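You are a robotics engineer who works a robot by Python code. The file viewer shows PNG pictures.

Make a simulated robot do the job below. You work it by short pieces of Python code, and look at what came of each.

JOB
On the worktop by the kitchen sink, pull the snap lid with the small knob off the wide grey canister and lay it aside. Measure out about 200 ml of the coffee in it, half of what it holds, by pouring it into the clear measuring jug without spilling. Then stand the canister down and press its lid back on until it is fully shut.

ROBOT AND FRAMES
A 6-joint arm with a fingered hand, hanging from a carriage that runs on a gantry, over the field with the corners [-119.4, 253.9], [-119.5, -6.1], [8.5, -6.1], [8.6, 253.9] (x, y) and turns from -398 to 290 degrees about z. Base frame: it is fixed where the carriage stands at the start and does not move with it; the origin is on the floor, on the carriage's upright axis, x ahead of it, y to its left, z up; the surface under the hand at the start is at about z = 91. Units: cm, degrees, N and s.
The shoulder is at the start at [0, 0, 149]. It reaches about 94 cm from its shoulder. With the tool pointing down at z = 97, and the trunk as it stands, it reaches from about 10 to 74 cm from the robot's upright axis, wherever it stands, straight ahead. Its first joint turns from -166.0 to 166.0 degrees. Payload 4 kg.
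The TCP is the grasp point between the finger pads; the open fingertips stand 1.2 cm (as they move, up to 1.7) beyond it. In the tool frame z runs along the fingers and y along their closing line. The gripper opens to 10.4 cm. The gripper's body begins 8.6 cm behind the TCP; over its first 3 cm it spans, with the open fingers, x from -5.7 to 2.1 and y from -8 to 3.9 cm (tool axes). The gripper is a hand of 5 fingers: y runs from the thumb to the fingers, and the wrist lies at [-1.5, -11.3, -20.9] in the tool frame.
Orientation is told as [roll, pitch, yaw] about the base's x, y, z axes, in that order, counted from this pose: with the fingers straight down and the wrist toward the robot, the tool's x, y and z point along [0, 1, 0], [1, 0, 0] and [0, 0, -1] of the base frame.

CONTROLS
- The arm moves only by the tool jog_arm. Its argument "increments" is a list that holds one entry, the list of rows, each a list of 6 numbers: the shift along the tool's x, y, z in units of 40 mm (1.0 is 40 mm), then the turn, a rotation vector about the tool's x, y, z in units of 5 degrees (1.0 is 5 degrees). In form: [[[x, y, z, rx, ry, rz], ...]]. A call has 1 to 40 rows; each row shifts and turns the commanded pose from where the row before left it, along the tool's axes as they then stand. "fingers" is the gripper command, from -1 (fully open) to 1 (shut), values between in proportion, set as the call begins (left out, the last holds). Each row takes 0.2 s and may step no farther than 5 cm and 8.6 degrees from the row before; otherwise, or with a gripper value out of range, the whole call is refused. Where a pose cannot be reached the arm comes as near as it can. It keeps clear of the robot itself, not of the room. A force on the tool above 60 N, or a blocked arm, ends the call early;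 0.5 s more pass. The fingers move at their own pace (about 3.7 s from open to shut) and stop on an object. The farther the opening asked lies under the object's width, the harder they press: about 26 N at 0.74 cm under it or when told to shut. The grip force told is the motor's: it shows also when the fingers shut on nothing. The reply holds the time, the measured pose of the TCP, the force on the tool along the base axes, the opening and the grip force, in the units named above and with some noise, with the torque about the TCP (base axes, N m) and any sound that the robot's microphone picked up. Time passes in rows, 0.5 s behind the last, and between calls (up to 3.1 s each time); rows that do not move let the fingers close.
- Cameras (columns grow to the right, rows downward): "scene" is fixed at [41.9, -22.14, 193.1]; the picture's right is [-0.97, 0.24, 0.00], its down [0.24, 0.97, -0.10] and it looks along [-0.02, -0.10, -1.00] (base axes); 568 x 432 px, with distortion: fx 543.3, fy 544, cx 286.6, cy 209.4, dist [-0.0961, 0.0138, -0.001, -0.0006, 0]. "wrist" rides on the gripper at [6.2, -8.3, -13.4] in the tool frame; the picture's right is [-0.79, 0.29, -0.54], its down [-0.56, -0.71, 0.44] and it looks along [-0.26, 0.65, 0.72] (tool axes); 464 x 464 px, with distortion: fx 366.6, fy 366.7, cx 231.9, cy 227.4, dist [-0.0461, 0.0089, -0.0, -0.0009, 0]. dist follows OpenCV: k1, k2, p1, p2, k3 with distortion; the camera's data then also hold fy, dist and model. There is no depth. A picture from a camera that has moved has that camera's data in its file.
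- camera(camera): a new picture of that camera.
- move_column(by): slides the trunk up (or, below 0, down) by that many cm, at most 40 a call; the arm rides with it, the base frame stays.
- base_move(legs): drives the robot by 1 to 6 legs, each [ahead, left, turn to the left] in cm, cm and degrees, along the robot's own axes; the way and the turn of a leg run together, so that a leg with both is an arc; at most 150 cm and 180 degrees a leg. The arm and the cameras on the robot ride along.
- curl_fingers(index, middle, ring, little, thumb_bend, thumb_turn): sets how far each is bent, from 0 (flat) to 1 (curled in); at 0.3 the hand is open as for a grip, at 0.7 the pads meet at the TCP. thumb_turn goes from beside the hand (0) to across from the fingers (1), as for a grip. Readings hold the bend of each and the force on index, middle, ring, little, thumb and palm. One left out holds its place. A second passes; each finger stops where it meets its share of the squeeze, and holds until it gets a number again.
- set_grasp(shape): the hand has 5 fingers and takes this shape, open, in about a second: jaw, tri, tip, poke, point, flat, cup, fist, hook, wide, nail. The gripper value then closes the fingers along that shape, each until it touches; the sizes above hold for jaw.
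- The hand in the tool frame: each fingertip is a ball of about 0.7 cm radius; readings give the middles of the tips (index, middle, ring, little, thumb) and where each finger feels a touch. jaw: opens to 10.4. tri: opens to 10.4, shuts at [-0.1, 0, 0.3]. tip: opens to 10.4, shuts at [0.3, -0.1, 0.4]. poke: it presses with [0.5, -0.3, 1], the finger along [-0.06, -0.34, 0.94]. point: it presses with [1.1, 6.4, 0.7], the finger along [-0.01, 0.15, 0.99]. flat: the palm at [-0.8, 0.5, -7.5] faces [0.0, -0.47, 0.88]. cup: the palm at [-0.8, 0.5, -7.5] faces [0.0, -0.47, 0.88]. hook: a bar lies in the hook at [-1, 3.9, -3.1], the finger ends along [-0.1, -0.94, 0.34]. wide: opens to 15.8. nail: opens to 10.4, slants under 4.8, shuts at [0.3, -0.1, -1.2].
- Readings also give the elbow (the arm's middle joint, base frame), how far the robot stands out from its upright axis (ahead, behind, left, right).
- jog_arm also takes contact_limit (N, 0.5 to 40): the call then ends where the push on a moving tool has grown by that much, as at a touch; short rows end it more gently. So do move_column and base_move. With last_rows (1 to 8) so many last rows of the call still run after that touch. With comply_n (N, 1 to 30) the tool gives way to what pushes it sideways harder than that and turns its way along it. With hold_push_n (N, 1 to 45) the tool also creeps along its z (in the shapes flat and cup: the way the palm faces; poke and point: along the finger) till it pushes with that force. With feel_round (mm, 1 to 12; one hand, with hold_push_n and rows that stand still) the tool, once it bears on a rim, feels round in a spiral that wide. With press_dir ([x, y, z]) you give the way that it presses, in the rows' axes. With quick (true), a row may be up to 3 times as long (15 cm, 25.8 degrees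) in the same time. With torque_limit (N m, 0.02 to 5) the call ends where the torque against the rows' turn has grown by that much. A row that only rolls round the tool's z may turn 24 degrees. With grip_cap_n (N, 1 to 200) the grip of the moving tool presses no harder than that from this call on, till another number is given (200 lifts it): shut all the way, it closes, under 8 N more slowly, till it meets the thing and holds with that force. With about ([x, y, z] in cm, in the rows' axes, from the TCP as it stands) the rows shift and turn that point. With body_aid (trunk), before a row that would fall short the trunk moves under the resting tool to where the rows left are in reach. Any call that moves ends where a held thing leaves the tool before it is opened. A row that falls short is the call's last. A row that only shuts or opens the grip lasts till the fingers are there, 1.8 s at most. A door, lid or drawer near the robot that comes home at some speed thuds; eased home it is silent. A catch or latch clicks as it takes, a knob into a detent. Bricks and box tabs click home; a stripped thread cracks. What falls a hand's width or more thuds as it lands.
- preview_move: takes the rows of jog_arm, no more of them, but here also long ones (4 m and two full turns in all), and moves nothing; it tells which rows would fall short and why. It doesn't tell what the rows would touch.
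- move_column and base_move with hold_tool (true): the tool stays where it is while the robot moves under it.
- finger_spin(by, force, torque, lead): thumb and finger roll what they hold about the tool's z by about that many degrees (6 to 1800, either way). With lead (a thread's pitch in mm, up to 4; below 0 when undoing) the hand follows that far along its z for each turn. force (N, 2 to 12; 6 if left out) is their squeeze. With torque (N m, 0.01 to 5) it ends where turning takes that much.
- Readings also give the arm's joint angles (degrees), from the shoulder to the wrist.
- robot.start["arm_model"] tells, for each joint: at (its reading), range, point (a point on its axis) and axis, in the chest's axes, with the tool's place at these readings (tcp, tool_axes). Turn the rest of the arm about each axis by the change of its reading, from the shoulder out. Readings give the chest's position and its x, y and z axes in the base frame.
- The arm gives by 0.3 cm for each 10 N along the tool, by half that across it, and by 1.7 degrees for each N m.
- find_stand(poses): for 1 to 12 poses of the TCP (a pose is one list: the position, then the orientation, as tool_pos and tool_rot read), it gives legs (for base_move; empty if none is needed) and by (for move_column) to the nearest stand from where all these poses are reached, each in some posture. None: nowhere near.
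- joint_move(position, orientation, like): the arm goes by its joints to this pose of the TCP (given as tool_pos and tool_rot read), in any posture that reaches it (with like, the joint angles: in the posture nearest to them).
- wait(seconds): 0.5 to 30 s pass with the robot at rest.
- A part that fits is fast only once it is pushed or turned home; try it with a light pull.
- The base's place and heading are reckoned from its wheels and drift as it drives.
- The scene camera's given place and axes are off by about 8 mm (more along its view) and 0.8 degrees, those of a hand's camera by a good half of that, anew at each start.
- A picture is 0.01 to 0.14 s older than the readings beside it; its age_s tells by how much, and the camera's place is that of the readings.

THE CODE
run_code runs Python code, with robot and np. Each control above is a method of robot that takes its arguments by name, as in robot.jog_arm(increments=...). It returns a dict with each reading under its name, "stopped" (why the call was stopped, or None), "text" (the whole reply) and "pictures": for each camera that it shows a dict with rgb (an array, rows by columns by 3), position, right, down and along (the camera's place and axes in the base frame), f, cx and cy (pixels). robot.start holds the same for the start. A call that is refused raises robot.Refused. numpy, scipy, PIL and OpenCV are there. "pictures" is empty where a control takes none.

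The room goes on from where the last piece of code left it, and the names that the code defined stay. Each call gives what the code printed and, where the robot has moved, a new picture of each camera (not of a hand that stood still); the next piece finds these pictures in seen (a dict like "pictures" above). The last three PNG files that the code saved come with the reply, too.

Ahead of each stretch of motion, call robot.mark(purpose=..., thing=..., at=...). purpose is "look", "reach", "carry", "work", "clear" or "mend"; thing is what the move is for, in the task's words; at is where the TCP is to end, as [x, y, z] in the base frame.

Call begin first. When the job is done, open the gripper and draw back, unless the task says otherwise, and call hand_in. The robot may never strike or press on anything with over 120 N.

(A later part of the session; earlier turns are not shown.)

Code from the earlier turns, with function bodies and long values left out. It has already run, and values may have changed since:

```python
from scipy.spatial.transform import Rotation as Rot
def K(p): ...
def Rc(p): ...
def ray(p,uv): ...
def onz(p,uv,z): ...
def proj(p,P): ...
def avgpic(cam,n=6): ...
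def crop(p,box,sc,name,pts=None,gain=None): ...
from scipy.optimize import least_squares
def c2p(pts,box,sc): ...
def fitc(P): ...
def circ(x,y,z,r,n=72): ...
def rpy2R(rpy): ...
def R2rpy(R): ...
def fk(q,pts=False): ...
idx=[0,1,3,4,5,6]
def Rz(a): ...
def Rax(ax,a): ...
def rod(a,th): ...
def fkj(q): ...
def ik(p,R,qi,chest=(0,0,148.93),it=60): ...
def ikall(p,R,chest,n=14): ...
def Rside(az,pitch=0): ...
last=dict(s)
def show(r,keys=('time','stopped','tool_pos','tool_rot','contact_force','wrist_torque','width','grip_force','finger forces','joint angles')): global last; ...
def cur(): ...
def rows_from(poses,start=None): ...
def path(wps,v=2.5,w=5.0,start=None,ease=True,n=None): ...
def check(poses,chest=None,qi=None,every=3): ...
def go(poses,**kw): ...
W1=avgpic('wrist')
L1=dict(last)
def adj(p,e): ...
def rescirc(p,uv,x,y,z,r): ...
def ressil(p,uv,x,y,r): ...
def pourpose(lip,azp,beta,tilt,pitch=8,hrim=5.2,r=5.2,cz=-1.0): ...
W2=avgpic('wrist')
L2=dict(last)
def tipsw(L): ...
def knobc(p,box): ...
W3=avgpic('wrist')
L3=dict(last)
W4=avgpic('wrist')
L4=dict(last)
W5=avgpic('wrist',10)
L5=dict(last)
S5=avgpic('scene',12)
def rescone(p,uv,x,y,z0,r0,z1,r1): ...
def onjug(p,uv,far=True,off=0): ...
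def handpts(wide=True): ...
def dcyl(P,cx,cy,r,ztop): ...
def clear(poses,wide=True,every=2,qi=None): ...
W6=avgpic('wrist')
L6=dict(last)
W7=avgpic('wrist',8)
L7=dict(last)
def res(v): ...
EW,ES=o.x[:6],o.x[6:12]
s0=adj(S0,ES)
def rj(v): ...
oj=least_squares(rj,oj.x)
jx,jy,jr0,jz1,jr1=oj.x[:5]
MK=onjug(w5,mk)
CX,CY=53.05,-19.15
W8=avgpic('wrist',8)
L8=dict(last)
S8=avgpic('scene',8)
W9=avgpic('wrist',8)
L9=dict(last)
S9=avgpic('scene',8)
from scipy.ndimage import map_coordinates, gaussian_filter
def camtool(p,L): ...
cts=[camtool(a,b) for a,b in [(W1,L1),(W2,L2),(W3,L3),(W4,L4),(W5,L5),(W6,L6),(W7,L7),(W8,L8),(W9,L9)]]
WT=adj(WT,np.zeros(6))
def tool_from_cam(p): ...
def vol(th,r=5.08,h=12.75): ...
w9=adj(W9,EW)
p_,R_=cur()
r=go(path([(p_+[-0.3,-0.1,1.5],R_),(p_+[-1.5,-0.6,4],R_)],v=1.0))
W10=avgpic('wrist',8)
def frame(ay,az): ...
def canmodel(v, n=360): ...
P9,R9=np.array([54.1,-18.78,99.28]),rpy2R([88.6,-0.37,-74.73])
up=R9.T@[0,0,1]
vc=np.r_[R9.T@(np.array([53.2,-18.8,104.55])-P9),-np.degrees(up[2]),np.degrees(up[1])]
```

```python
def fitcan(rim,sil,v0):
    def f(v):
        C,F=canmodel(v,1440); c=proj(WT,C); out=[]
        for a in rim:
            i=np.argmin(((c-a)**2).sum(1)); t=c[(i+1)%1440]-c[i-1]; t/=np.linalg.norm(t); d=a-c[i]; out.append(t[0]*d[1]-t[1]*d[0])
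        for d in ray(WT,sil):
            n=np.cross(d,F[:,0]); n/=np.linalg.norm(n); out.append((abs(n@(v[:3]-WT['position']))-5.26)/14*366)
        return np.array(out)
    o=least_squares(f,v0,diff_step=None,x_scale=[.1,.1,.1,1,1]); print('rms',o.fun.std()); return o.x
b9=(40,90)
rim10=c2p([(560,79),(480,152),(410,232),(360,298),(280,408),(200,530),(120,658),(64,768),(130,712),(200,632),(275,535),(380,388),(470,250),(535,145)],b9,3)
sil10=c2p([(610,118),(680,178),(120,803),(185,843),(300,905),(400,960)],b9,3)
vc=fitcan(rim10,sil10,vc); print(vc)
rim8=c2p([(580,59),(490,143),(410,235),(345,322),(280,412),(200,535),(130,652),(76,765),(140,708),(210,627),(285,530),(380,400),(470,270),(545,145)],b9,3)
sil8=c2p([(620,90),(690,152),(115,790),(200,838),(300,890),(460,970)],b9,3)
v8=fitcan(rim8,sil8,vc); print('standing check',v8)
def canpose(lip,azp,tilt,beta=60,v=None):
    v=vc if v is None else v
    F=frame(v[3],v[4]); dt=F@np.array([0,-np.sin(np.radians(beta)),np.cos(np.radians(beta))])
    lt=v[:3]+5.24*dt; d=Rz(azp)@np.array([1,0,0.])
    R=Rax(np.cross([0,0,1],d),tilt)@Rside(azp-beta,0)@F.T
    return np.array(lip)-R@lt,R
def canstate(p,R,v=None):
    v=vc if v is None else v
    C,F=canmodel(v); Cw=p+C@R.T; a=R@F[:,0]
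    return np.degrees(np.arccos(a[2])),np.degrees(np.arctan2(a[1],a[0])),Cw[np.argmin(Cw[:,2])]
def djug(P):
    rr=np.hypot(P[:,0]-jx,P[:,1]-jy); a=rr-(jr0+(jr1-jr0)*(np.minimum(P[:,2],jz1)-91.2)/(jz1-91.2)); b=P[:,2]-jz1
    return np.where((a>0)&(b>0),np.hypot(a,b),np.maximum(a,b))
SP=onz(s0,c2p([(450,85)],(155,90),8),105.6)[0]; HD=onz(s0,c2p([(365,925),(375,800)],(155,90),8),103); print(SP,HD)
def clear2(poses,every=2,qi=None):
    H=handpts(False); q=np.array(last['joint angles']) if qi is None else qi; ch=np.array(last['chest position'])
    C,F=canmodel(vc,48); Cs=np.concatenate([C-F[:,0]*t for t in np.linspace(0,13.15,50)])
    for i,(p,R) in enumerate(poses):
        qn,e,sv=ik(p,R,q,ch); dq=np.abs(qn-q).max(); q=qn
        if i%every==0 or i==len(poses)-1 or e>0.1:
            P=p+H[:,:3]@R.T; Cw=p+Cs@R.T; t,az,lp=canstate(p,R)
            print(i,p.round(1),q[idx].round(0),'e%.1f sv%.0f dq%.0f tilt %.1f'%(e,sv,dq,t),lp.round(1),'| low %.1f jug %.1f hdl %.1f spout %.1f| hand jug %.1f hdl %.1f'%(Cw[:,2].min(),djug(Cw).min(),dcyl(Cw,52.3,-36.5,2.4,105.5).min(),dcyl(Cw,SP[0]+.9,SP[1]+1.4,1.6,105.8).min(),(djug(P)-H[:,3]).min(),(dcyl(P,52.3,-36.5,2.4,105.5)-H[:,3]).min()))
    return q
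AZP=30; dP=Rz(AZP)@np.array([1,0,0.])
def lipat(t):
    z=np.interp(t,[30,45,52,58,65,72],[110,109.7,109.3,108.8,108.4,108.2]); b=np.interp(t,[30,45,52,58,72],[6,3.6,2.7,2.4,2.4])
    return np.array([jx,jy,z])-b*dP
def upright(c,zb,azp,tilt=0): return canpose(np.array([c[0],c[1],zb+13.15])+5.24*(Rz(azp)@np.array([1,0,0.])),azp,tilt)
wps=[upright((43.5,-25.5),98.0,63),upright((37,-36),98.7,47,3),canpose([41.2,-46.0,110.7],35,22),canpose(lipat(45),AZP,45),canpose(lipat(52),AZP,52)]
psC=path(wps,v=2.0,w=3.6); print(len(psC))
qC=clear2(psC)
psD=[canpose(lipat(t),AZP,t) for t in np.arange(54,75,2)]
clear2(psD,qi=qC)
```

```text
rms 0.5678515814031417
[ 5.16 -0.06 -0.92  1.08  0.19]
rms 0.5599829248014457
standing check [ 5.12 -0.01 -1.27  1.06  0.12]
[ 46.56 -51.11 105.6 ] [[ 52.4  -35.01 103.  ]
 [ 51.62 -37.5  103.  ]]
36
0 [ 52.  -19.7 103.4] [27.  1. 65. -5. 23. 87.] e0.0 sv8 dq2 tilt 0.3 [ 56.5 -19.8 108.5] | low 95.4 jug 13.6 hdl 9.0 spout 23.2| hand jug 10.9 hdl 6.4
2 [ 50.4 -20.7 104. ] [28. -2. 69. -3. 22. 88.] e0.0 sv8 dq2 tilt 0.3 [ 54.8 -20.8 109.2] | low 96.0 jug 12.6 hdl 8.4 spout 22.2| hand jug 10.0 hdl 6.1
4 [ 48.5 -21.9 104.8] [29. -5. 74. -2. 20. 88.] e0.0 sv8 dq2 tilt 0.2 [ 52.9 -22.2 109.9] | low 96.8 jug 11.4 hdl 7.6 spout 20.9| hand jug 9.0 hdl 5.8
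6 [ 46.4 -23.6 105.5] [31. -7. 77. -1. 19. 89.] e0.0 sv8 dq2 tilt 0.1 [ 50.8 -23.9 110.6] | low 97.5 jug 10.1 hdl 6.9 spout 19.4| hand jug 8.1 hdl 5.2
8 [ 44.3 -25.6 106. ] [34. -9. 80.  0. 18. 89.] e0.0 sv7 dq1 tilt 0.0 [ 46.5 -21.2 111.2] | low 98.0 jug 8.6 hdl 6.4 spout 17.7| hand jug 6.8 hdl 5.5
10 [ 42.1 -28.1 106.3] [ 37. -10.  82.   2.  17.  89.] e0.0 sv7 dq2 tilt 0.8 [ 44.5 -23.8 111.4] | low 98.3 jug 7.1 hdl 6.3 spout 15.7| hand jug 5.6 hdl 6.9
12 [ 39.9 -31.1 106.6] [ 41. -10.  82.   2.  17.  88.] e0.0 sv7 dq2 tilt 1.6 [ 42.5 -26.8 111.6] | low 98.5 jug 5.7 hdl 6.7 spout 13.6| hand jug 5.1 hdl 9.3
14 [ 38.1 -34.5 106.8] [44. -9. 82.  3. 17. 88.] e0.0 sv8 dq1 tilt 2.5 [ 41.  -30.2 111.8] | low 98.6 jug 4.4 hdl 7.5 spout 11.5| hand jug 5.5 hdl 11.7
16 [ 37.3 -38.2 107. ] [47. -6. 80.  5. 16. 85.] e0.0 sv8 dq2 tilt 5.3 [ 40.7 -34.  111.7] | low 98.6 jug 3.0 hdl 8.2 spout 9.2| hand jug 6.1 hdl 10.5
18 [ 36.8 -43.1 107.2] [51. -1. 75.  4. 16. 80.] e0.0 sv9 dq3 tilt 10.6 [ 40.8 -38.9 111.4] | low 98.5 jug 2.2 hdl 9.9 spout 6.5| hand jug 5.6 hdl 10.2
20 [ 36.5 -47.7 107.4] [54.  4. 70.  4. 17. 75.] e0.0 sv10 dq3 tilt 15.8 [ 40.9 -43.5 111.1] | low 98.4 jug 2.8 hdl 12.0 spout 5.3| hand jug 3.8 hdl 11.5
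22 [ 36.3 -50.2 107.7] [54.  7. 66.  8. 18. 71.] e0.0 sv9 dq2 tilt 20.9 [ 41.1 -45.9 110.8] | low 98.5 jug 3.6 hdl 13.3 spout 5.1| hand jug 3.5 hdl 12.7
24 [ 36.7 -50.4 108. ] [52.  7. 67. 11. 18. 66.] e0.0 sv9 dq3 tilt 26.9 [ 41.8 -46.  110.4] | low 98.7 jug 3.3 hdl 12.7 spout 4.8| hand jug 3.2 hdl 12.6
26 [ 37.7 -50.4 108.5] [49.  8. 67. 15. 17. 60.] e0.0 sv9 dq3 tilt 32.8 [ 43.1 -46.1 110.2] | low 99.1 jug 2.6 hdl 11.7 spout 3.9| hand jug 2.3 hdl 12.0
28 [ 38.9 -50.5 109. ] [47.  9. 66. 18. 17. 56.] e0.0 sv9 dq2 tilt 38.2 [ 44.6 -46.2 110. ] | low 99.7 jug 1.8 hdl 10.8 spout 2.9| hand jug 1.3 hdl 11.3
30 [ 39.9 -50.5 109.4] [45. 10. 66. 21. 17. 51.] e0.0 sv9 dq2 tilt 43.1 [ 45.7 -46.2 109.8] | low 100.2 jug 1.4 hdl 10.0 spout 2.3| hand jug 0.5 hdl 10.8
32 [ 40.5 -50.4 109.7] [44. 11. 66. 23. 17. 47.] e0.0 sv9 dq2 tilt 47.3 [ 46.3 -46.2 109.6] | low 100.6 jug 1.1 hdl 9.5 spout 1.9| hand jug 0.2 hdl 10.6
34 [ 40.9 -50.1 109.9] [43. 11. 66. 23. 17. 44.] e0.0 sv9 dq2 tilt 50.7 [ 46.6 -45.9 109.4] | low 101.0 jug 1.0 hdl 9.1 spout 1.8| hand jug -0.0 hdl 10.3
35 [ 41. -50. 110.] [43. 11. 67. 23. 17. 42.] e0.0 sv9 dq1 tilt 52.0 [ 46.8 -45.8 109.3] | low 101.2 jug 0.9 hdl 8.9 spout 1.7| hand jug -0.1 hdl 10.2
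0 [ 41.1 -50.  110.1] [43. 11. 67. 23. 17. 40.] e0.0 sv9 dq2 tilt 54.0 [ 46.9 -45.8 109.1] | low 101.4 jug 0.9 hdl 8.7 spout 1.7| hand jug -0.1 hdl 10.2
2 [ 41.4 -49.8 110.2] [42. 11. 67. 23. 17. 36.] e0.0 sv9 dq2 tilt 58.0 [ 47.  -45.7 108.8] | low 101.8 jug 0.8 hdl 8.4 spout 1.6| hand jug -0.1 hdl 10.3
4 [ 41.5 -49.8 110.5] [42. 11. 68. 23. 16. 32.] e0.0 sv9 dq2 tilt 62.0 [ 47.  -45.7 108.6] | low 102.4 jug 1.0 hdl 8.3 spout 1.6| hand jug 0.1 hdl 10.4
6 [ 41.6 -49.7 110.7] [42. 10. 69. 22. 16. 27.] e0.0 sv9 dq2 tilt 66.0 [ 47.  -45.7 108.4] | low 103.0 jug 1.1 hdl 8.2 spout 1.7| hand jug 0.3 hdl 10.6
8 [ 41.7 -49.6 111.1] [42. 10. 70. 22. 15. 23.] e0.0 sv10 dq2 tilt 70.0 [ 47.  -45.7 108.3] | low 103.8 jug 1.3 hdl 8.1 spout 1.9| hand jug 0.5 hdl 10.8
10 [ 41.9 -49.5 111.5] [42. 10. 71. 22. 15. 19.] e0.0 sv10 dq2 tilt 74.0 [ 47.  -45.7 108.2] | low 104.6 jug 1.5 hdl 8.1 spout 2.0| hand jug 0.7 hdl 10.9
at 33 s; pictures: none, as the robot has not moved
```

```python
BE=42; AZP=15; dP=Rz(AZP)@np.array([1,0,0.])
def lipat(t):
    z=np.interp(t,[30,45,52,58,65,72],[110.3,110.1,109.7,109.2,108.7,108.3]); b=np.interp(t,[30,45,52,58,72],[6,3.6,2.7,2.5,2.5])
    return np.array([jx,jy,z])-b*dP
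def upright(c,zb,azp,tilt=0): return canpose(np.array([c[0],c[1],zb+13.15])+5.24*(Rz(azp)@np.array([1,0,0.])),azp,tilt,BE)
wps=[upright((43.5,-25.5),98.0,45),upright((36.8,-36),98.9,30,3),canpose([40.7,-44.8,111.0],19,22,BE),canpose(lipat(45),AZP,45,BE),canpose(lipat(52),AZP,52,BE)]
psC=path(wps,v=2.0,w=3.6); print(len(psC))
qC=clear2(psC)
psD=[canpose(lipat(t),AZP,t,BE) for t in np.arange(54,75,2)]
clear2(psD,qi=qC)
print(robot.preview_move(increments=[rows_from(psC)])['text'])
```

```text
35
0 [ 52.  -19.7 103.4] [27.  1. 65. -5. 23. 87.] e0.0 sv8 dq2 tilt 0.3 [ 56.5 -19.8 108.5] | low 95.4 jug 13.6 hdl 9.0 spout 23.2| hand jug 10.9 hdl 6.4
2 [ 50.4 -20.7 104. ] [28. -2. 69. -3. 22. 88.] e0.0 sv8 dq2 tilt 0.3 [ 54.9 -20.8 109.2] | low 96.0 jug 12.6 hdl 8.3 spout 22.2| hand jug 10.0 hdl 6.1
4 [ 48.5 -21.9 104.7] [29. -5. 74. -2. 20. 88.] e0.0 sv8 dq2 tilt 0.2 [ 52.9 -22.2 109.9] | low 96.7 jug 11.4 hdl 7.6 spout 20.9| hand jug 9.0 hdl 5.7
6 [ 46.4 -23.6 105.4] [31. -7. 77. -1. 19. 89.] e0.0 sv8 dq2 tilt 0.1 [ 50.8 -23.9 110.6] | low 97.4 jug 10.1 hdl 6.9 spout 19.3| hand jug 8.1 hdl 5.2
8 [ 44.3 -25.6 106. ] [34. -9. 80.  0. 18. 89.] e0.0 sv7 dq1 tilt 0.0 [ 47.6 -22.4 111.2] | low 98.0 jug 8.6 hdl 6.4 spout 17.6| hand jug 6.8 hdl 5.5
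10 [ 42.1 -28.1 106.4] [ 37. -10.  82.   1.  17.  89.] e0.0 sv7 dq2 tilt 0.8 [ 45.6 -24.9 111.5] | low 98.3 jug 7.1 hdl 6.3 spout 15.7| hand jug 5.5 hdl 6.9
12 [ 39.9 -31.2 106.7] [ 42. -10.  83.   1.  16.  88.] e0.0 sv7 dq2 tilt 1.6 [ 43.6 -28.  111.7] | low 98.6 jug 5.6 hdl 6.7 spout 13.6| hand jug 5.0 hdl 9.2
14 [ 38.1 -34.5 107. ] [46. -9. 83.  1. 15. 87.] e0.0 sv8 dq2 tilt 2.5 [ 42.  -31.4 111.9] | low 98.8 jug 4.5 hdl 7.6 spout 11.6| hand jug 5.5 hdl 11.9
16 [ 36.9 -38.1 107.3] [49. -7. 83.  2. 13. 84.] e0.0 sv8 dq3 tilt 5.7 [ 41.2 -35.2 111.9] | low 98.9 jug 3.6 hdl 8.7 spout 9.7| hand jug 6.5 hdl 11.2
18 [ 35.8 -42.5 107.5] [53. -4. 82.  2.  9. 78.] e0.0 sv9 dq3 tilt 11.7 [ 40.8 -39.8 111.6] | low 98.7 jug 3.3 hdl 10.6 spout 7.8| hand jug 6.9 hdl 11.3
20 [ 35.1 -46.2 107.7] [55. -1. 80.  4.  6. 73.] e0.0 sv10 dq3 tilt 17.6 [ 40.6 -43.6 111.3] | low 98.7 jug 3.9 hdl 12.5 spout 6.9| hand jug 5.6 hdl 12.3
22 [ 35.  -47.5 108. ] [53.  0. 81.  9.  4. 68.] e0.0 sv10 dq3 tilt 23.5 [ 40.8 -44.8 110.9] | low 98.9 jug 4.2 hdl 12.8 spout 6.7| hand jug 5.2 hdl 12.7
24 [ 35.8 -47.6 108.5] [50.  1. 82. 13.  0. 62.] e0.0 sv11 dq3 tilt 29.7 [ 41.9 -45.  110.7] | low 99.2 jug 3.6 hdl 12.0 spout 5.9| hand jug 4.5 hdl 12.2
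26 [ 37.  -47.7 109. ] [46.  2. 83. 19. -3. 56.] e0.0 sv11 dq3 tilt 35.4 [ 43.4 -45.2 110.5] | low 99.8 jug 2.6 hdl 10.9 spout 4.8| hand jug 3.4 hdl 11.2
28 [ 38.3 -47.8 109.4] [43.  4. 83. 23. -5. 50.] e0.0 sv11 dq3 tilt 40.7 [ 44.8 -45.3 110.3] | low 100.3 jug 1.9 hdl 9.9 spout 3.9| hand jug 2.4 hdl 10.3
30 [ 39.1 -47.8 109.8] [40.  5. 83. 27. -6. 45.] e0.0 sv11 dq2 tilt 45.2 [ 45.7 -45.4 110.1] | low 100.8 jug 1.5 hdl 9.2 spout 3.4| hand jug 1.8 hdl 9.8
32 [ 39.6 -47.7 110. ] [39.  6. 83. 29. -8. 41.] e0.0 sv12 dq2 tilt 49.1 [ 46.2 -45.3 109.9] | low 101.3 jug 1.3 hdl 8.7 spout 3.1| hand jug 1.6 hdl 9.5
34 [ 39.9 -47.6 110.2] [38.  7. 83. 31. -9. 38.] e0.0 sv12 dq2 tilt 52.0 [ 46.5 -45.2 109.7] | low 101.6 jug 1.2 hdl 8.4 spout 3.0| hand jug 1.4 hdl 9.3
0 [ 40.  -47.5 110.3] [38.  7. 83. 32. -9. 36.] e0.0 sv12 dq2 tilt 54.0 [ 46.6 -45.2 109.5] | low 101.8 jug 1.2 hdl 8.2 spout 3.0| hand jug 1.5 hdl 9.3
2 [ 40.2 -47.5 110.4] [ 37.   7.  84.  33. -11.  31.] e0.0 sv12 dq2 tilt 58.0 [ 46.7 -45.1 109.2] | low 102.2 jug 1.2 hdl 7.9 spout 2.8| hand jug 1.5 hdl 9.3
4 [ 40.3 -47.5 110.6] [ 36.   8.  84.  35. -12.  26.] e0.0 sv12 dq2 tilt 62.0 [ 46.7 -45.1 108.9] | low 102.7 jug 1.3 hdl 7.8 spout 2.8| hand jug 1.6 hdl 9.5
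6 [ 40.4 -47.4 110.8] [ 35.   9.  84.  37. -12.  22.] e0.0 sv12 dq2 tilt 66.0 [ 46.7 -45.1 108.6] | low 103.3 jug 1.4 hdl 7.6 spout 2.8| hand jug 1.7 hdl 9.6
8 [ 40.6 -47.4 111. ] [ 34.   9.  84.  39. -13.  17.] e0.0 sv12 dq2 tilt 70.0 [ 46.7 -45.1 108.4] | low 103.9 jug 1.5 hdl 7.5 spout 2.7| hand jug 1.8 hdl 9.7
10 [ 40.8 -47.3 111.4] [ 33.  10.  84.  40. -14.  13.] e0.0 sv12 dq2 tilt 74.0 [ 46.7 -45.1 108.3] | low 104.7 jug 1.6 hdl 7.4 spout 2.8| hand jug 2.0 hdl 9.8
every row is in reach
fingertips at the last pose, as now bent (base frame): [[39.6, -52.2, 113.8], [38.1, -52.5, 112.2], [36.2, -52.8, 111.3], [33.2, -52.2, 111.0], [41.2, -42.6, 107.0]]
at 33 s; pictures: scene, wrist
```

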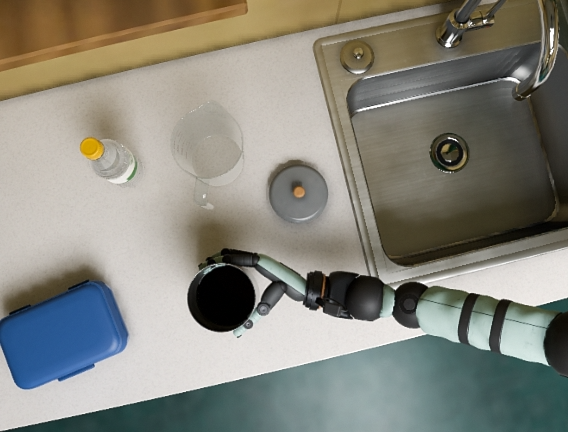

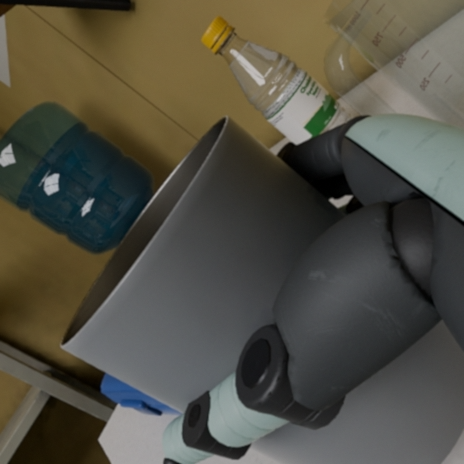

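```python
robot.mark(purpose='carry',thing='wide grey canister',at=psC[-1][0].round(1).tolist())
r=go(psC)
r=robot.wait(seconds=2); show(r); F0=r
W11=avgpic('wrist',8); L11=dict(last); S11=avgpic('scene',10)
P,R=tool_from_cam(W11); print(canstate(P,R),canstate(*cur()))
C,F=canmodel(vc,72); w=adj(W11,EW)
crop(W11,(0,0,464,464),2.5,'a.png',gain=(0,190),pts=[proj(WT,C),proj(w,circ(jx,jy,jz1,jr1))])
crop(S11,(150,60,330,220),6,'b.png',pts=[proj(s0,P+C@R.T),proj(s0,circ(jx,jy,jz1,jr1))])
```

```text
time: 40.0
tool_pos: [39.85, -47.58, 110.15]
tool_rot: [45.3, -32.0, -104.0]
contact_force: [-0.4, 0.5, -6.4]
wrist_torque: [0.03, -0.18, 0.02]
width: 9.97
grip_force: 26.5
shape: wide
bend: [0.33, 0.33, 0.32, 0.28, 0.37, 0.95]
finger forces: [34.8, 21.1, 3.7, 5.4, 67.3, 0.1]
fingertips: [[1.04, 5.8, 0.08], [-1.04, 5.46, 0.52], [-3.09, 5.7, 0.13], [-5.51, 5.59, -1.86], [0.44, -5.91, 0.14]]
touch: [[1.06, 5.44, -0.58], [-1.01, 5.09, 0.43], [-3.14, 5.2, -0.4], [-5.25, 4.39, -2.91], [0.35, -4.7, -2.74]]
joint angles: [38.0, 6.6, 0.0, 83.1, 31.0, -8.9, 37.7]
elbow: [6.51, -4.93, 119.46]
joints allow a turn about the tool's z of: [130.0, -160.0]
trunk travel left (down, up): [-59.6, 0.2]
robot x, y, heading: [0.37, -0.26, 0.5]
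stands out: [42.6, 10.0, 10.0, 53.8]
chest position: [-0.01, 0.01, 156.6]
chest axes: [[1.0, 0.0, -0.0002], [0.0, 1.0, 0.0003], [0.0002, -0.0003, 1.0]]
time: 42.0
tool_pos: [39.83, -47.55, 110.16]
tool_rot: [45.3, -32.0, -104.0]
contact_force: [-0.4, 0.5, -6.0]
mean force: [-0.15, -0.18, -6.13]
wrist_torque: [0.03, -0.17, 0.02]
width: 10.03
grip_force: 25.8
shape: wide
bend: [0.33, 0.33, 0.32, 0.28, 0.37, 0.96]
finger forces: [34.6, 21.2, 5.1, 4.5, 68.1, 0.0]
fingertips: [[1.04, 5.8, 0.08], [-1.01, 5.5, 0.41], [-3.1, 5.64, 0.02], [-5.51, 5.59, -1.86], [0.31, -5.83, 0.13]]
touch: [[1.12, 5.39, -0.51], [-1.05, 5.05, 0.38], [-3.11, 5.36, -0.38], [-5.35, 4.74, -2.58], [0.28, -4.61, -2.69]]
joint angles: [38.0, 6.6, 0.0, 83.2, 31.0, -9.0, 37.7]
elbow: [6.45, -4.9, 119.76]
trunk travel left (down, up): [-59.6, 0.2]
robot x, y, heading: [0.37, -0.26, 0.5]
stands out: [42.5, 10.0, 10.0, 53.8]
chest position: [-0.02, 0.01, 156.6]
chest axes: [[1.0, 0.0, -0.0003], [0.0, 1.0, 0.0003], [0.0003, -0.0003, 1.0]]
(np.float64(52.06197126766714), np.float64(14.774036790671586), array([ 46.37, -45.09, 109.77])) (np.float64(52.00448440623184), np.float64(14.899712792021827), array([ 46.4 , -45.18, 109.65]))
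at 43 s; pictures: scene, wrist, a.png, b.png
```

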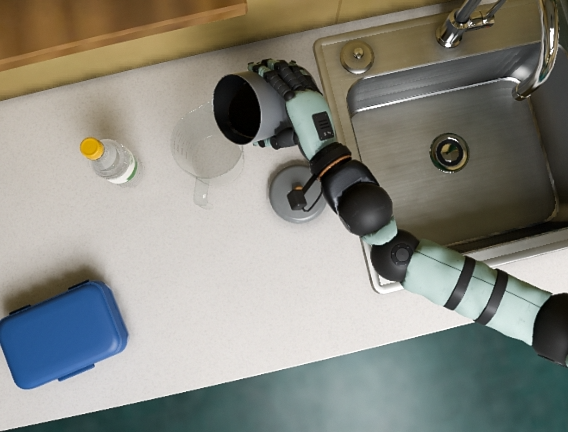

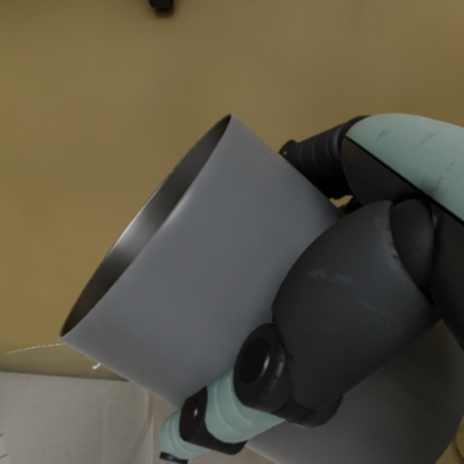

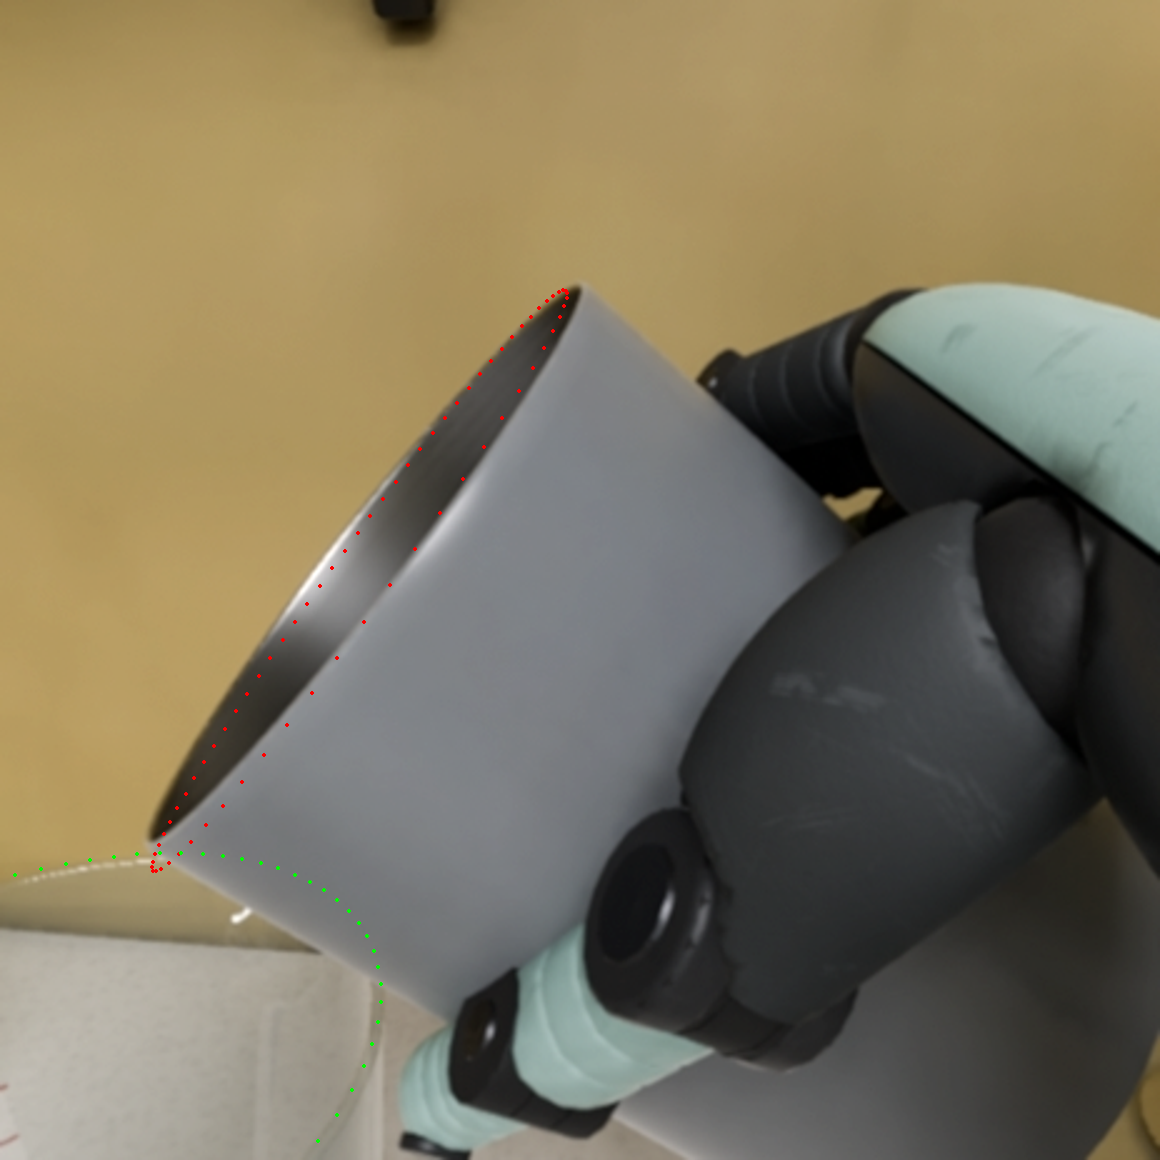

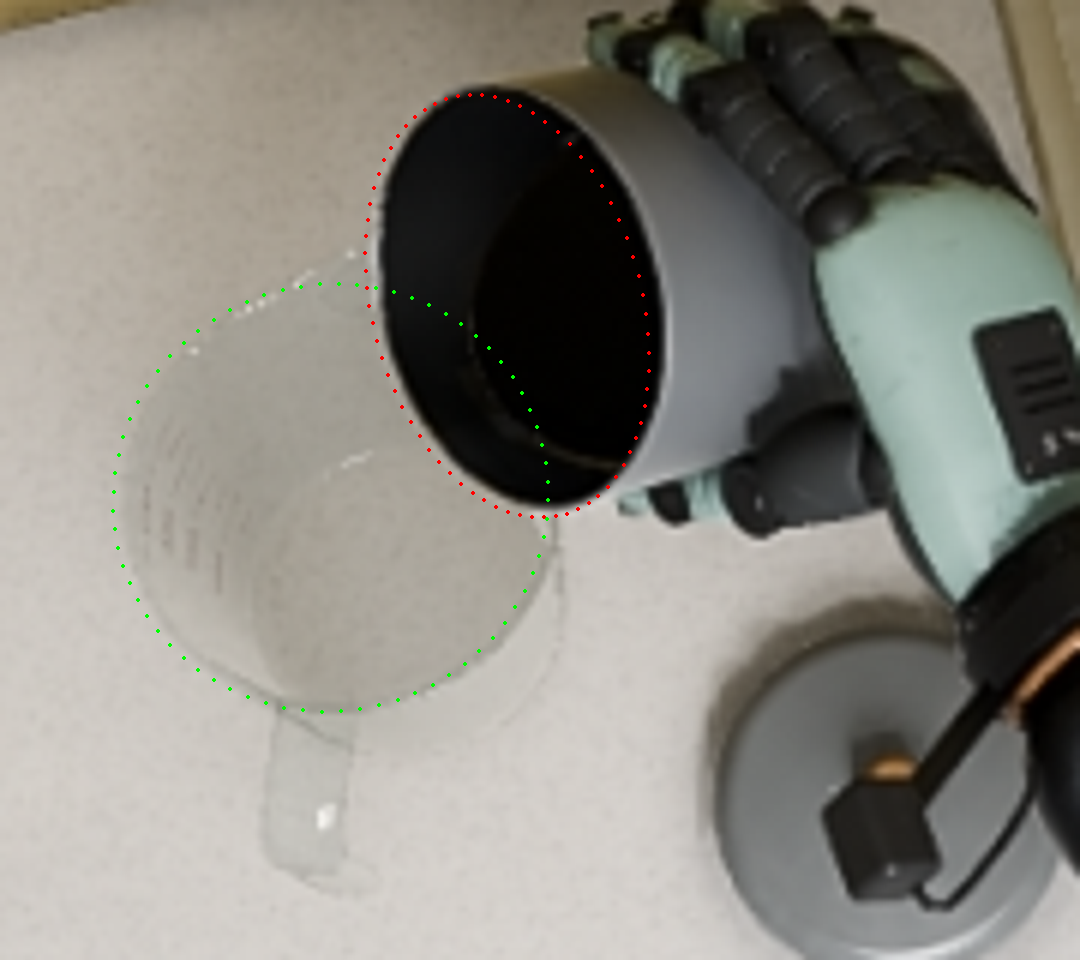

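```python
def autocan(p,v,name=None,rng_=5):
    g=gaussian_filter(p['rgb'].astype(float),(0.7,0.7,0))
    def edge(c,n,lo,hi,sign=0):
        t=np.arange(lo,hi,0.1); P=c+t[:,None]*n
        I=np.stack([map_coordinates(g[...,k],[P[:,1],P[:,0]],order=3,mode='nearest') for k in range(3)],1)
        d=np.gradient(I,axis=0); m=np.linalg.norm(d,axis=1); i=np.argmax(m); return P[i],m[i]*10,0<i<len(t)-1
    for it in range(2):
        C,F=canmodel(v,40); c=proj(WT,C); rim=[]
        for i in range(40):
            t=c[(i+1)%40]-c[i-1]; 
            if np.linalg.norm(t)<12: continue
            t/=np.linalg.norm(t); e,m,ok=edge(c[i],np.array([-t[1],t[0]]),-rng_,rng_)
            if ok and m>4: rim.append(e)
        sil=[]; o=WT['position']-v[:3]; o-=F[:,0]*(o@F[:,0]); D=np.linalg.norm(o); o/=D; s_=np.cross(F[:,0],o); ca=5.26/D
        for sg,ts in ((1,(0.4,1,1.6,2.2)),(-1,(0.4,1,1.6,2.2))):
            for t in ts:
                Q=v[:3]+5.26*(ca*o+sg*np.sqrt(1-ca*ca)*s_)-F[:,0]*t; a,b=proj(WT,[Q,Q-F[:,0]*0.1]); tt=(b-a)/np.linalg.norm(b-a)
                e,m,ok=edge(a,np.array([-tt[1],tt[0]]),-rng_,rng_)
                if ok and m>4: sil.append(e)
        v=fitcan(np.array(rim),np.array(sil),v); rng_=2.5
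    if name: crop(p,(40,90,380,464),3,name,gain=(0,170),pts=[proj(WT,canmodel(v,72)[0]),rim,sil])
    return v
rim11=c2p([(580,285),(500,345),(400,465),(320,565),(240,680),(175,782),(150,840),(215,792),(290,705),(380,587),(470,475),(550,355)],(0,0),2.5)
sil11=c2p([(620,315),(690,375),(200,877),(300,937),(420,1003),(680,1152)],(0,0),2.5)
v11=fitcan(rim11,sil11,vc); print(v11)
v10a=autocan(W10,vc,rng_=3); print(v10a)
v11a=autocan(W11,v11,'a.png',rng_=3); print(v11a)
print(canstate(P,R,v11),canstate(P,R,v11a))
```

```text
rms 0.7016037632043105
[ 5.26  0.13 -1.09  2.8   1.11]
rms 0.8101936122196246
rms 0.8244874056925574
[ 5.18 -0.04 -0.91  1.28  0.31]
rms 0.7467279390979316
rms 0.7457666580105264
[ 5.26  0.11 -1.08  3.19  1.39]
(np.float64(50.162644782843174), np.float64(15.378269836054026), array([ 46.44, -45.1 , 110.14])) (np.float64(49.68801080155038), np.float64(15.443357176724103), array([ 46.48, -45.08, 110.16]))
at 43 s; pictures: a.png
```

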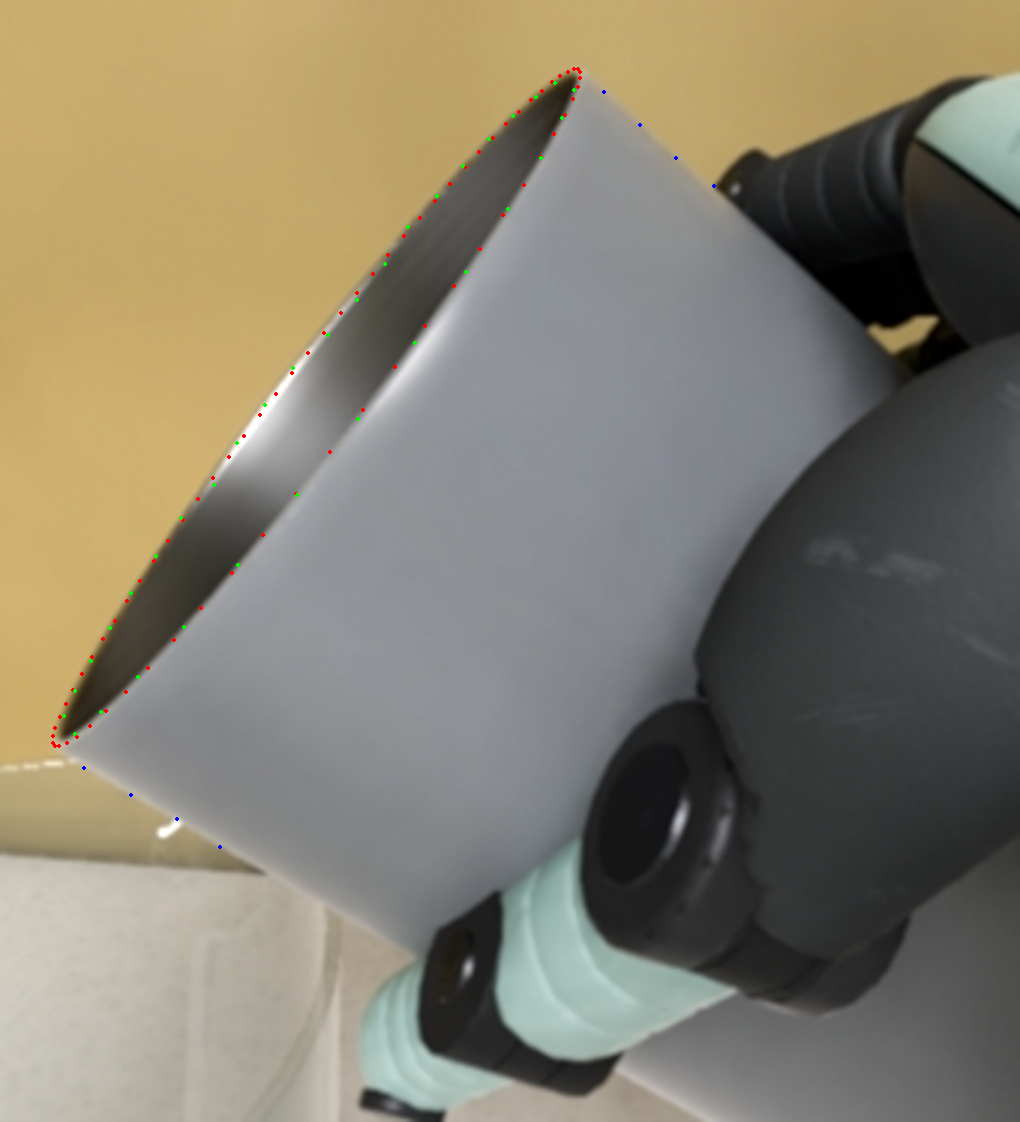

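```python
vc0=vc.copy(); vc=(v11+v11a)/2
ts=np.r_[50.8,52,53.3,54.5,55.6,56.5,np.arange(57.2,65.8,0.5),66]
psD=[canpose(lipat(t)+[0,0,0.1],AZP,t,BE) for t in ts]
clear2(psD,every=4)
robot.mark(purpose='work',thing='coffee poured into the measuring jug',at=psD[-1][0].round(1).tolist())
st=((P+cur()[0])/2,R)
r=robot.jog_arm(increments=[rows_from(psD,start=st)]); show(r)
r=robot.wait(seconds=2); show(r); F1=r
W12=avgpic('wrist',6); L12=dict(last); S12=avgpic('scene',10)
v12=autocan(W12,vc); P,R=tool_from_cam(W12); print(v12,canstate(P,R,v12))
crop(S12,(150,60,330,220),6,'b.png')
```

```text
0 [ 39.7 -47.6 110.1] [38.  7. 83. 31. -9. 37.] e0.0 sv12 dq1 tilt 50.8 [ 46.3 -45.2 109.9] | low 101.6 jug 1.4 hdl 8.6 spout 3.1| hand jug 1.6 hdl 9.5
4 [ 40.  -47.5 110.3] [ 37.   7.  84.  34. -11.  31.] e0.0 sv12 dq1 tilt 55.6 [ 46.6 -45.1 109.5] | low 102.1 jug 1.3 hdl 8.2 spout 3.0| hand jug 1.6 hdl 9.5
8 [ 40.1 -47.5 110.4] [ 36.   8.  84.  35. -11.  28.] e0.0 sv12 dq1 tilt 58.2 [ 46.7 -45.1 109.3] | low 102.4 jug 1.3 hdl 8.0 spout 2.9| hand jug 1.6 hdl 9.5
12 [ 40.1 -47.4 110.5] [ 35.   8.  84.  36. -12.  26.] e0.0 sv12 dq1 tilt 60.2 [ 46.7 -45.1 109.1] | low 102.6 jug 1.4 hdl 7.9 spout 2.9| hand jug 1.7 hdl 9.6
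16 [ 40.2 -47.4 110.6] [ 35.   8.  84.  37. -12.  24.] e0.0 sv12 dq1 tilt 62.2 [ 46.7 -45.1 109. ] | low 102.9 jug 1.4 hdl 7.8 spout 2.9| hand jug 1.7 hdl 9.7
20 [ 40.3 -47.4 110.7] [ 35.   9.  84.  37. -13.  22.] e0.0 sv12 dq1 tilt 64.2 [ 46.7 -45.1 108.9] | low 103.1 jug 1.4 hdl 7.7 spout 2.9| hand jug 1.8 hdl 9.7
24 [ 40.3 -47.4 110.8] [ 34.   9.  84.  38. -13.  19.] e0.0 sv12 dq0 tilt 66.0 [ 46.7 -45.1 108.7] | low 103.4 jug 1.5 hdl 7.7 spout 2.8| hand jug 1.8 hdl 9.8
time: 48.3
tool_pos: [40.36, -47.31, 110.74]
tool_rot: [27.2, -38.4, -93.8]
contact_force: [0.9, 0.7, -5.7]
wrist_torque: [0.03, -0.15, -0.03]
width: 10.01
grip_force: 26.4
shape: wide
bend: [0.33, 0.33, 0.32, 0.29, 0.37, 0.96]
finger forces: [34.3, 22.6, 4.2, 1.2, 65.5, 0.0]
fingertips: [[1.04, 5.8, 0.08], [-1.01, 5.5, 0.41], [-3.1, 5.64, 0.02], [-5.51, 5.59, -1.86], [0.31, -5.83, 0.13]]
touch: [[1.09, 5.43, -0.68], [-0.95, 5.09, 0.28], [-3.17, 5.31, -0.36], [-5.37, 4.72, -2.67], [0.42, -4.7, -2.71]]
joint angles: [34.0, 9.1, 0.0, 83.7, 38.5, -12.7, 19.5]
elbow: [8.03, -5.5, 119.94]
joints allow a turn about the tool's z of: [70.0, -150.0]
trunk travel left (down, up): [-59.6, 0.2]
robot x, y, heading: [0.37, -0.26, 0.5]
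stands out: [42.1, 9.9, 9.9, 53.6]
chest position: [-0.01, 0.01, 156.6]
chest axes: [[1.0, 0.0, -0.0002], [0.0, 1.0, 0.0003], [0.0002, -0.0003, 1.0]]
time: 50.3
tool_pos: [40.37, -47.32, 110.73]
tool_rot: [27.2, -38.4, -93.8]
contact_force: [-0.4, 0.3, -4.7]
mean force: [0.07, 0.14, -5.37]
wrist_torque: [0.01, -0.11, 0.0]
width: 10.01
grip_force: 26.1
shape: wide
bend: [0.33, 0.33, 0.32, 0.29, 0.37, 0.96]
finger forces: [34.2, 22.5, 4.2, 1.2, 65.3, 0.0]
fingertips: [[1.04, 5.8, 0.08], [-1.01, 5.5, 0.41], [-3.1, 5.64, 0.02], [-5.51, 5.59, -1.86], [0.31, -5.83, 0.13]]
touch: [[1.09, 5.43, -0.73], [-1.02, 5.1, 0.34], [-3.15, 5.29, -0.42], [-5.4, 4.66, -2.65], [0.34, -4.68, -2.74]]
joint angles: [34.1, 9.1, 0.0, 83.7, 38.4, -12.7, 19.5]
elbow: [8.03, -5.5, 119.94]
trunk travel left (down, up): [-59.6, 0.2]
robot x, y, heading: [0.37, -0.26, 0.5]
stands out: [42.1, 9.9, 9.9, 53.6]
chest position: [-0.01, 0.01, 156.6]
chest axes: [[1.0, 0.0, -0.0002], [0.0, 1.0, 0.0003], [0.0002, -0.0003, 1.0]]
rms 0.7517704731185084
rms 0.6858277467629031
[ 5.29  0.1  -1.12  3.18  1.54] (np.float64(65.73157138923662), np.float64(14.816389338199485), array([ 46.56, -45.15, 108.79]))
at 51 s; pictures: scene, wrist, b.png
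```

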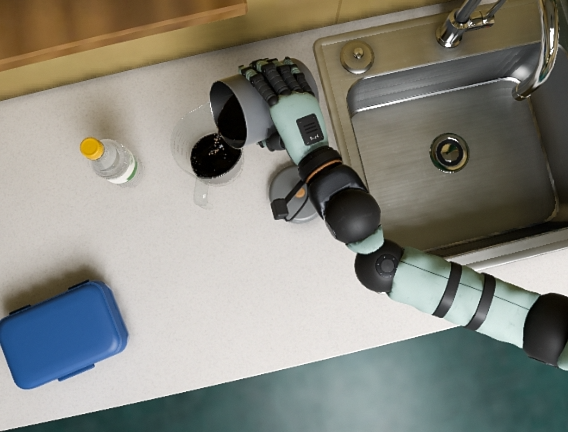

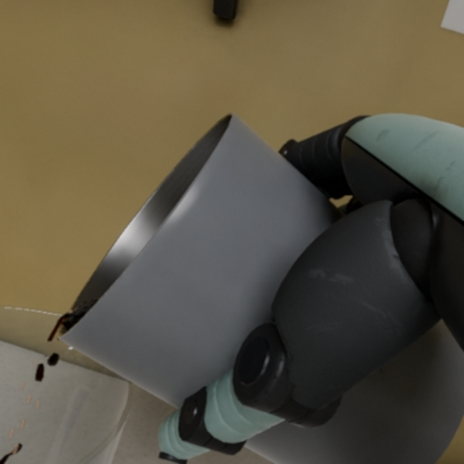

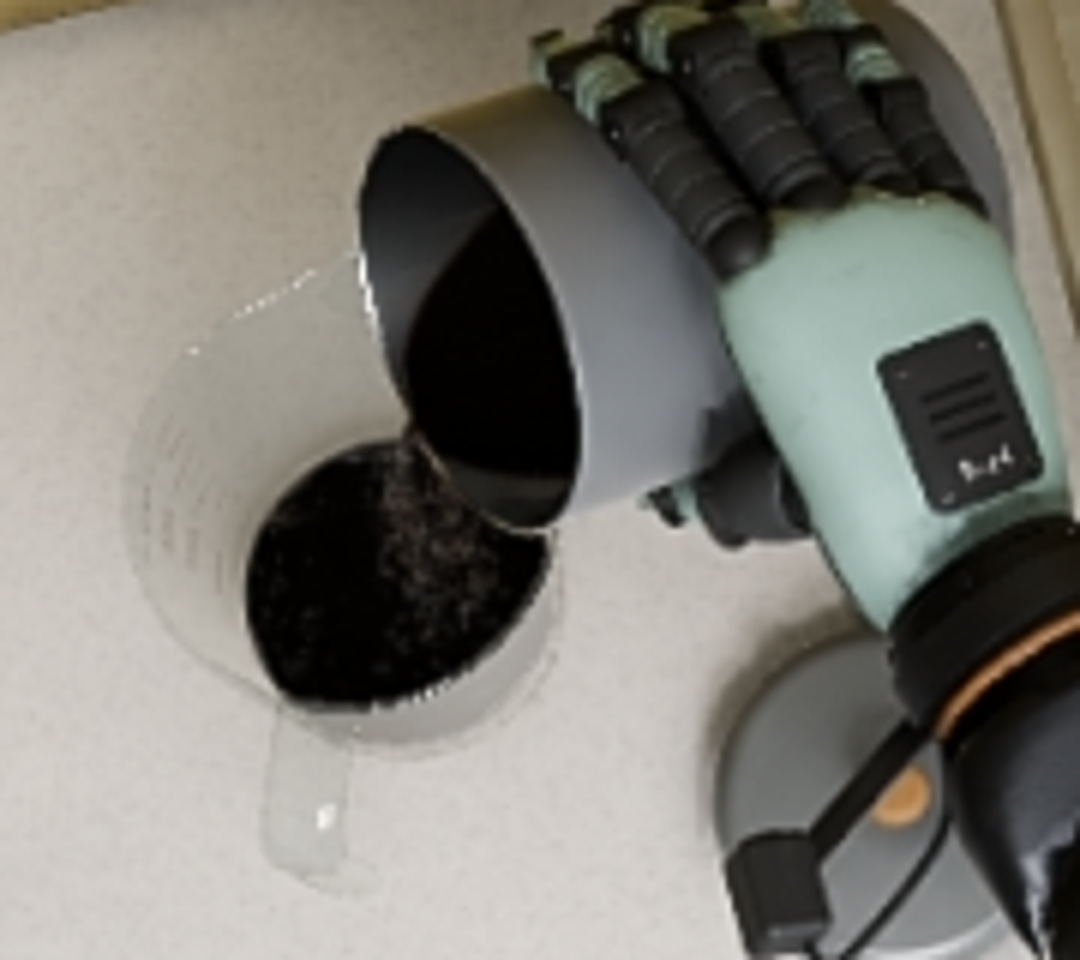

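```python
S13=avgpic('scene',10); W13=avgpic('wrist',3)
sj=adj(S5,ES+np.r_[oj.x[5:7],0,0,0,0])
def rout(z): return jr0+(jr1-jr0)*(z-91.2)/(jz1-91.2)
vz=np.polyfit(MK[:,2]-0.03,np.arange(1,9)*125,2); print('zero at',np.roots(vz),'r_in at 94',np.sqrt(np.polyval(np.polyder(vz),94)/np.pi),rout(94))
def level(p,a0=-100,a1=40):
    g=p['rgb'].astype(float).mean(2); g=(g/255)**2.2; E=[]
    for a in np.radians(np.arange(a0,a1,5)):
        rs=np.arange(4.2,5.8,0.02); uv=proj(sj,np.c_[jx+rs*np.cos(a),jy+rs*np.sin(a),np.full(len(rs),93.5)])
        I=map_coordinates(g,[uv[:,1],uv[:,0]],order=1); th=(np.median(I[:10])+np.median(I[-10:]))/2; i=np.where(I<th)[0][-1]; E.append(uv[i])
    E=np.array(E)
    o=least_squares(lambda v:rescirc(sj,E,jx,jy,v[0],rout(v[0])-0.17),[93],loss='soft_l1',f_scale=0.2)
    o2=least_squares(lambda v:rescirc(sj,E,jx,jy,v[0],rout(v[0])-v[1]),[93,.17],loss='soft_l1',f_scale=0.2)
    print('z',o.x,'ml',np.polyval(vz,o.x[0]).round(),o.fun.std().round(2),'free',o2.x,np.polyval(vz,o2.x[0]).round()); return E,o.x[0]
E,z_=level(S12); E,z_=level(S13)
crop(S13,(165,115,255,195),12,'a.png',pts=[E,proj(sj,MK)])
crop(W13,(0,264,200,464),4,'b.png')
```

```text
zero at [91.52 28.58] r_in at 94 4.975725107965385 5.189244314395549
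z [92.34] ml 60.0 0.2 free [92.64  0.26] 82.0
z [92.53] ml 74.0 0.2 free [92.74  0.23] 90.0
at 55 s; pictures: a.png, b.png
```

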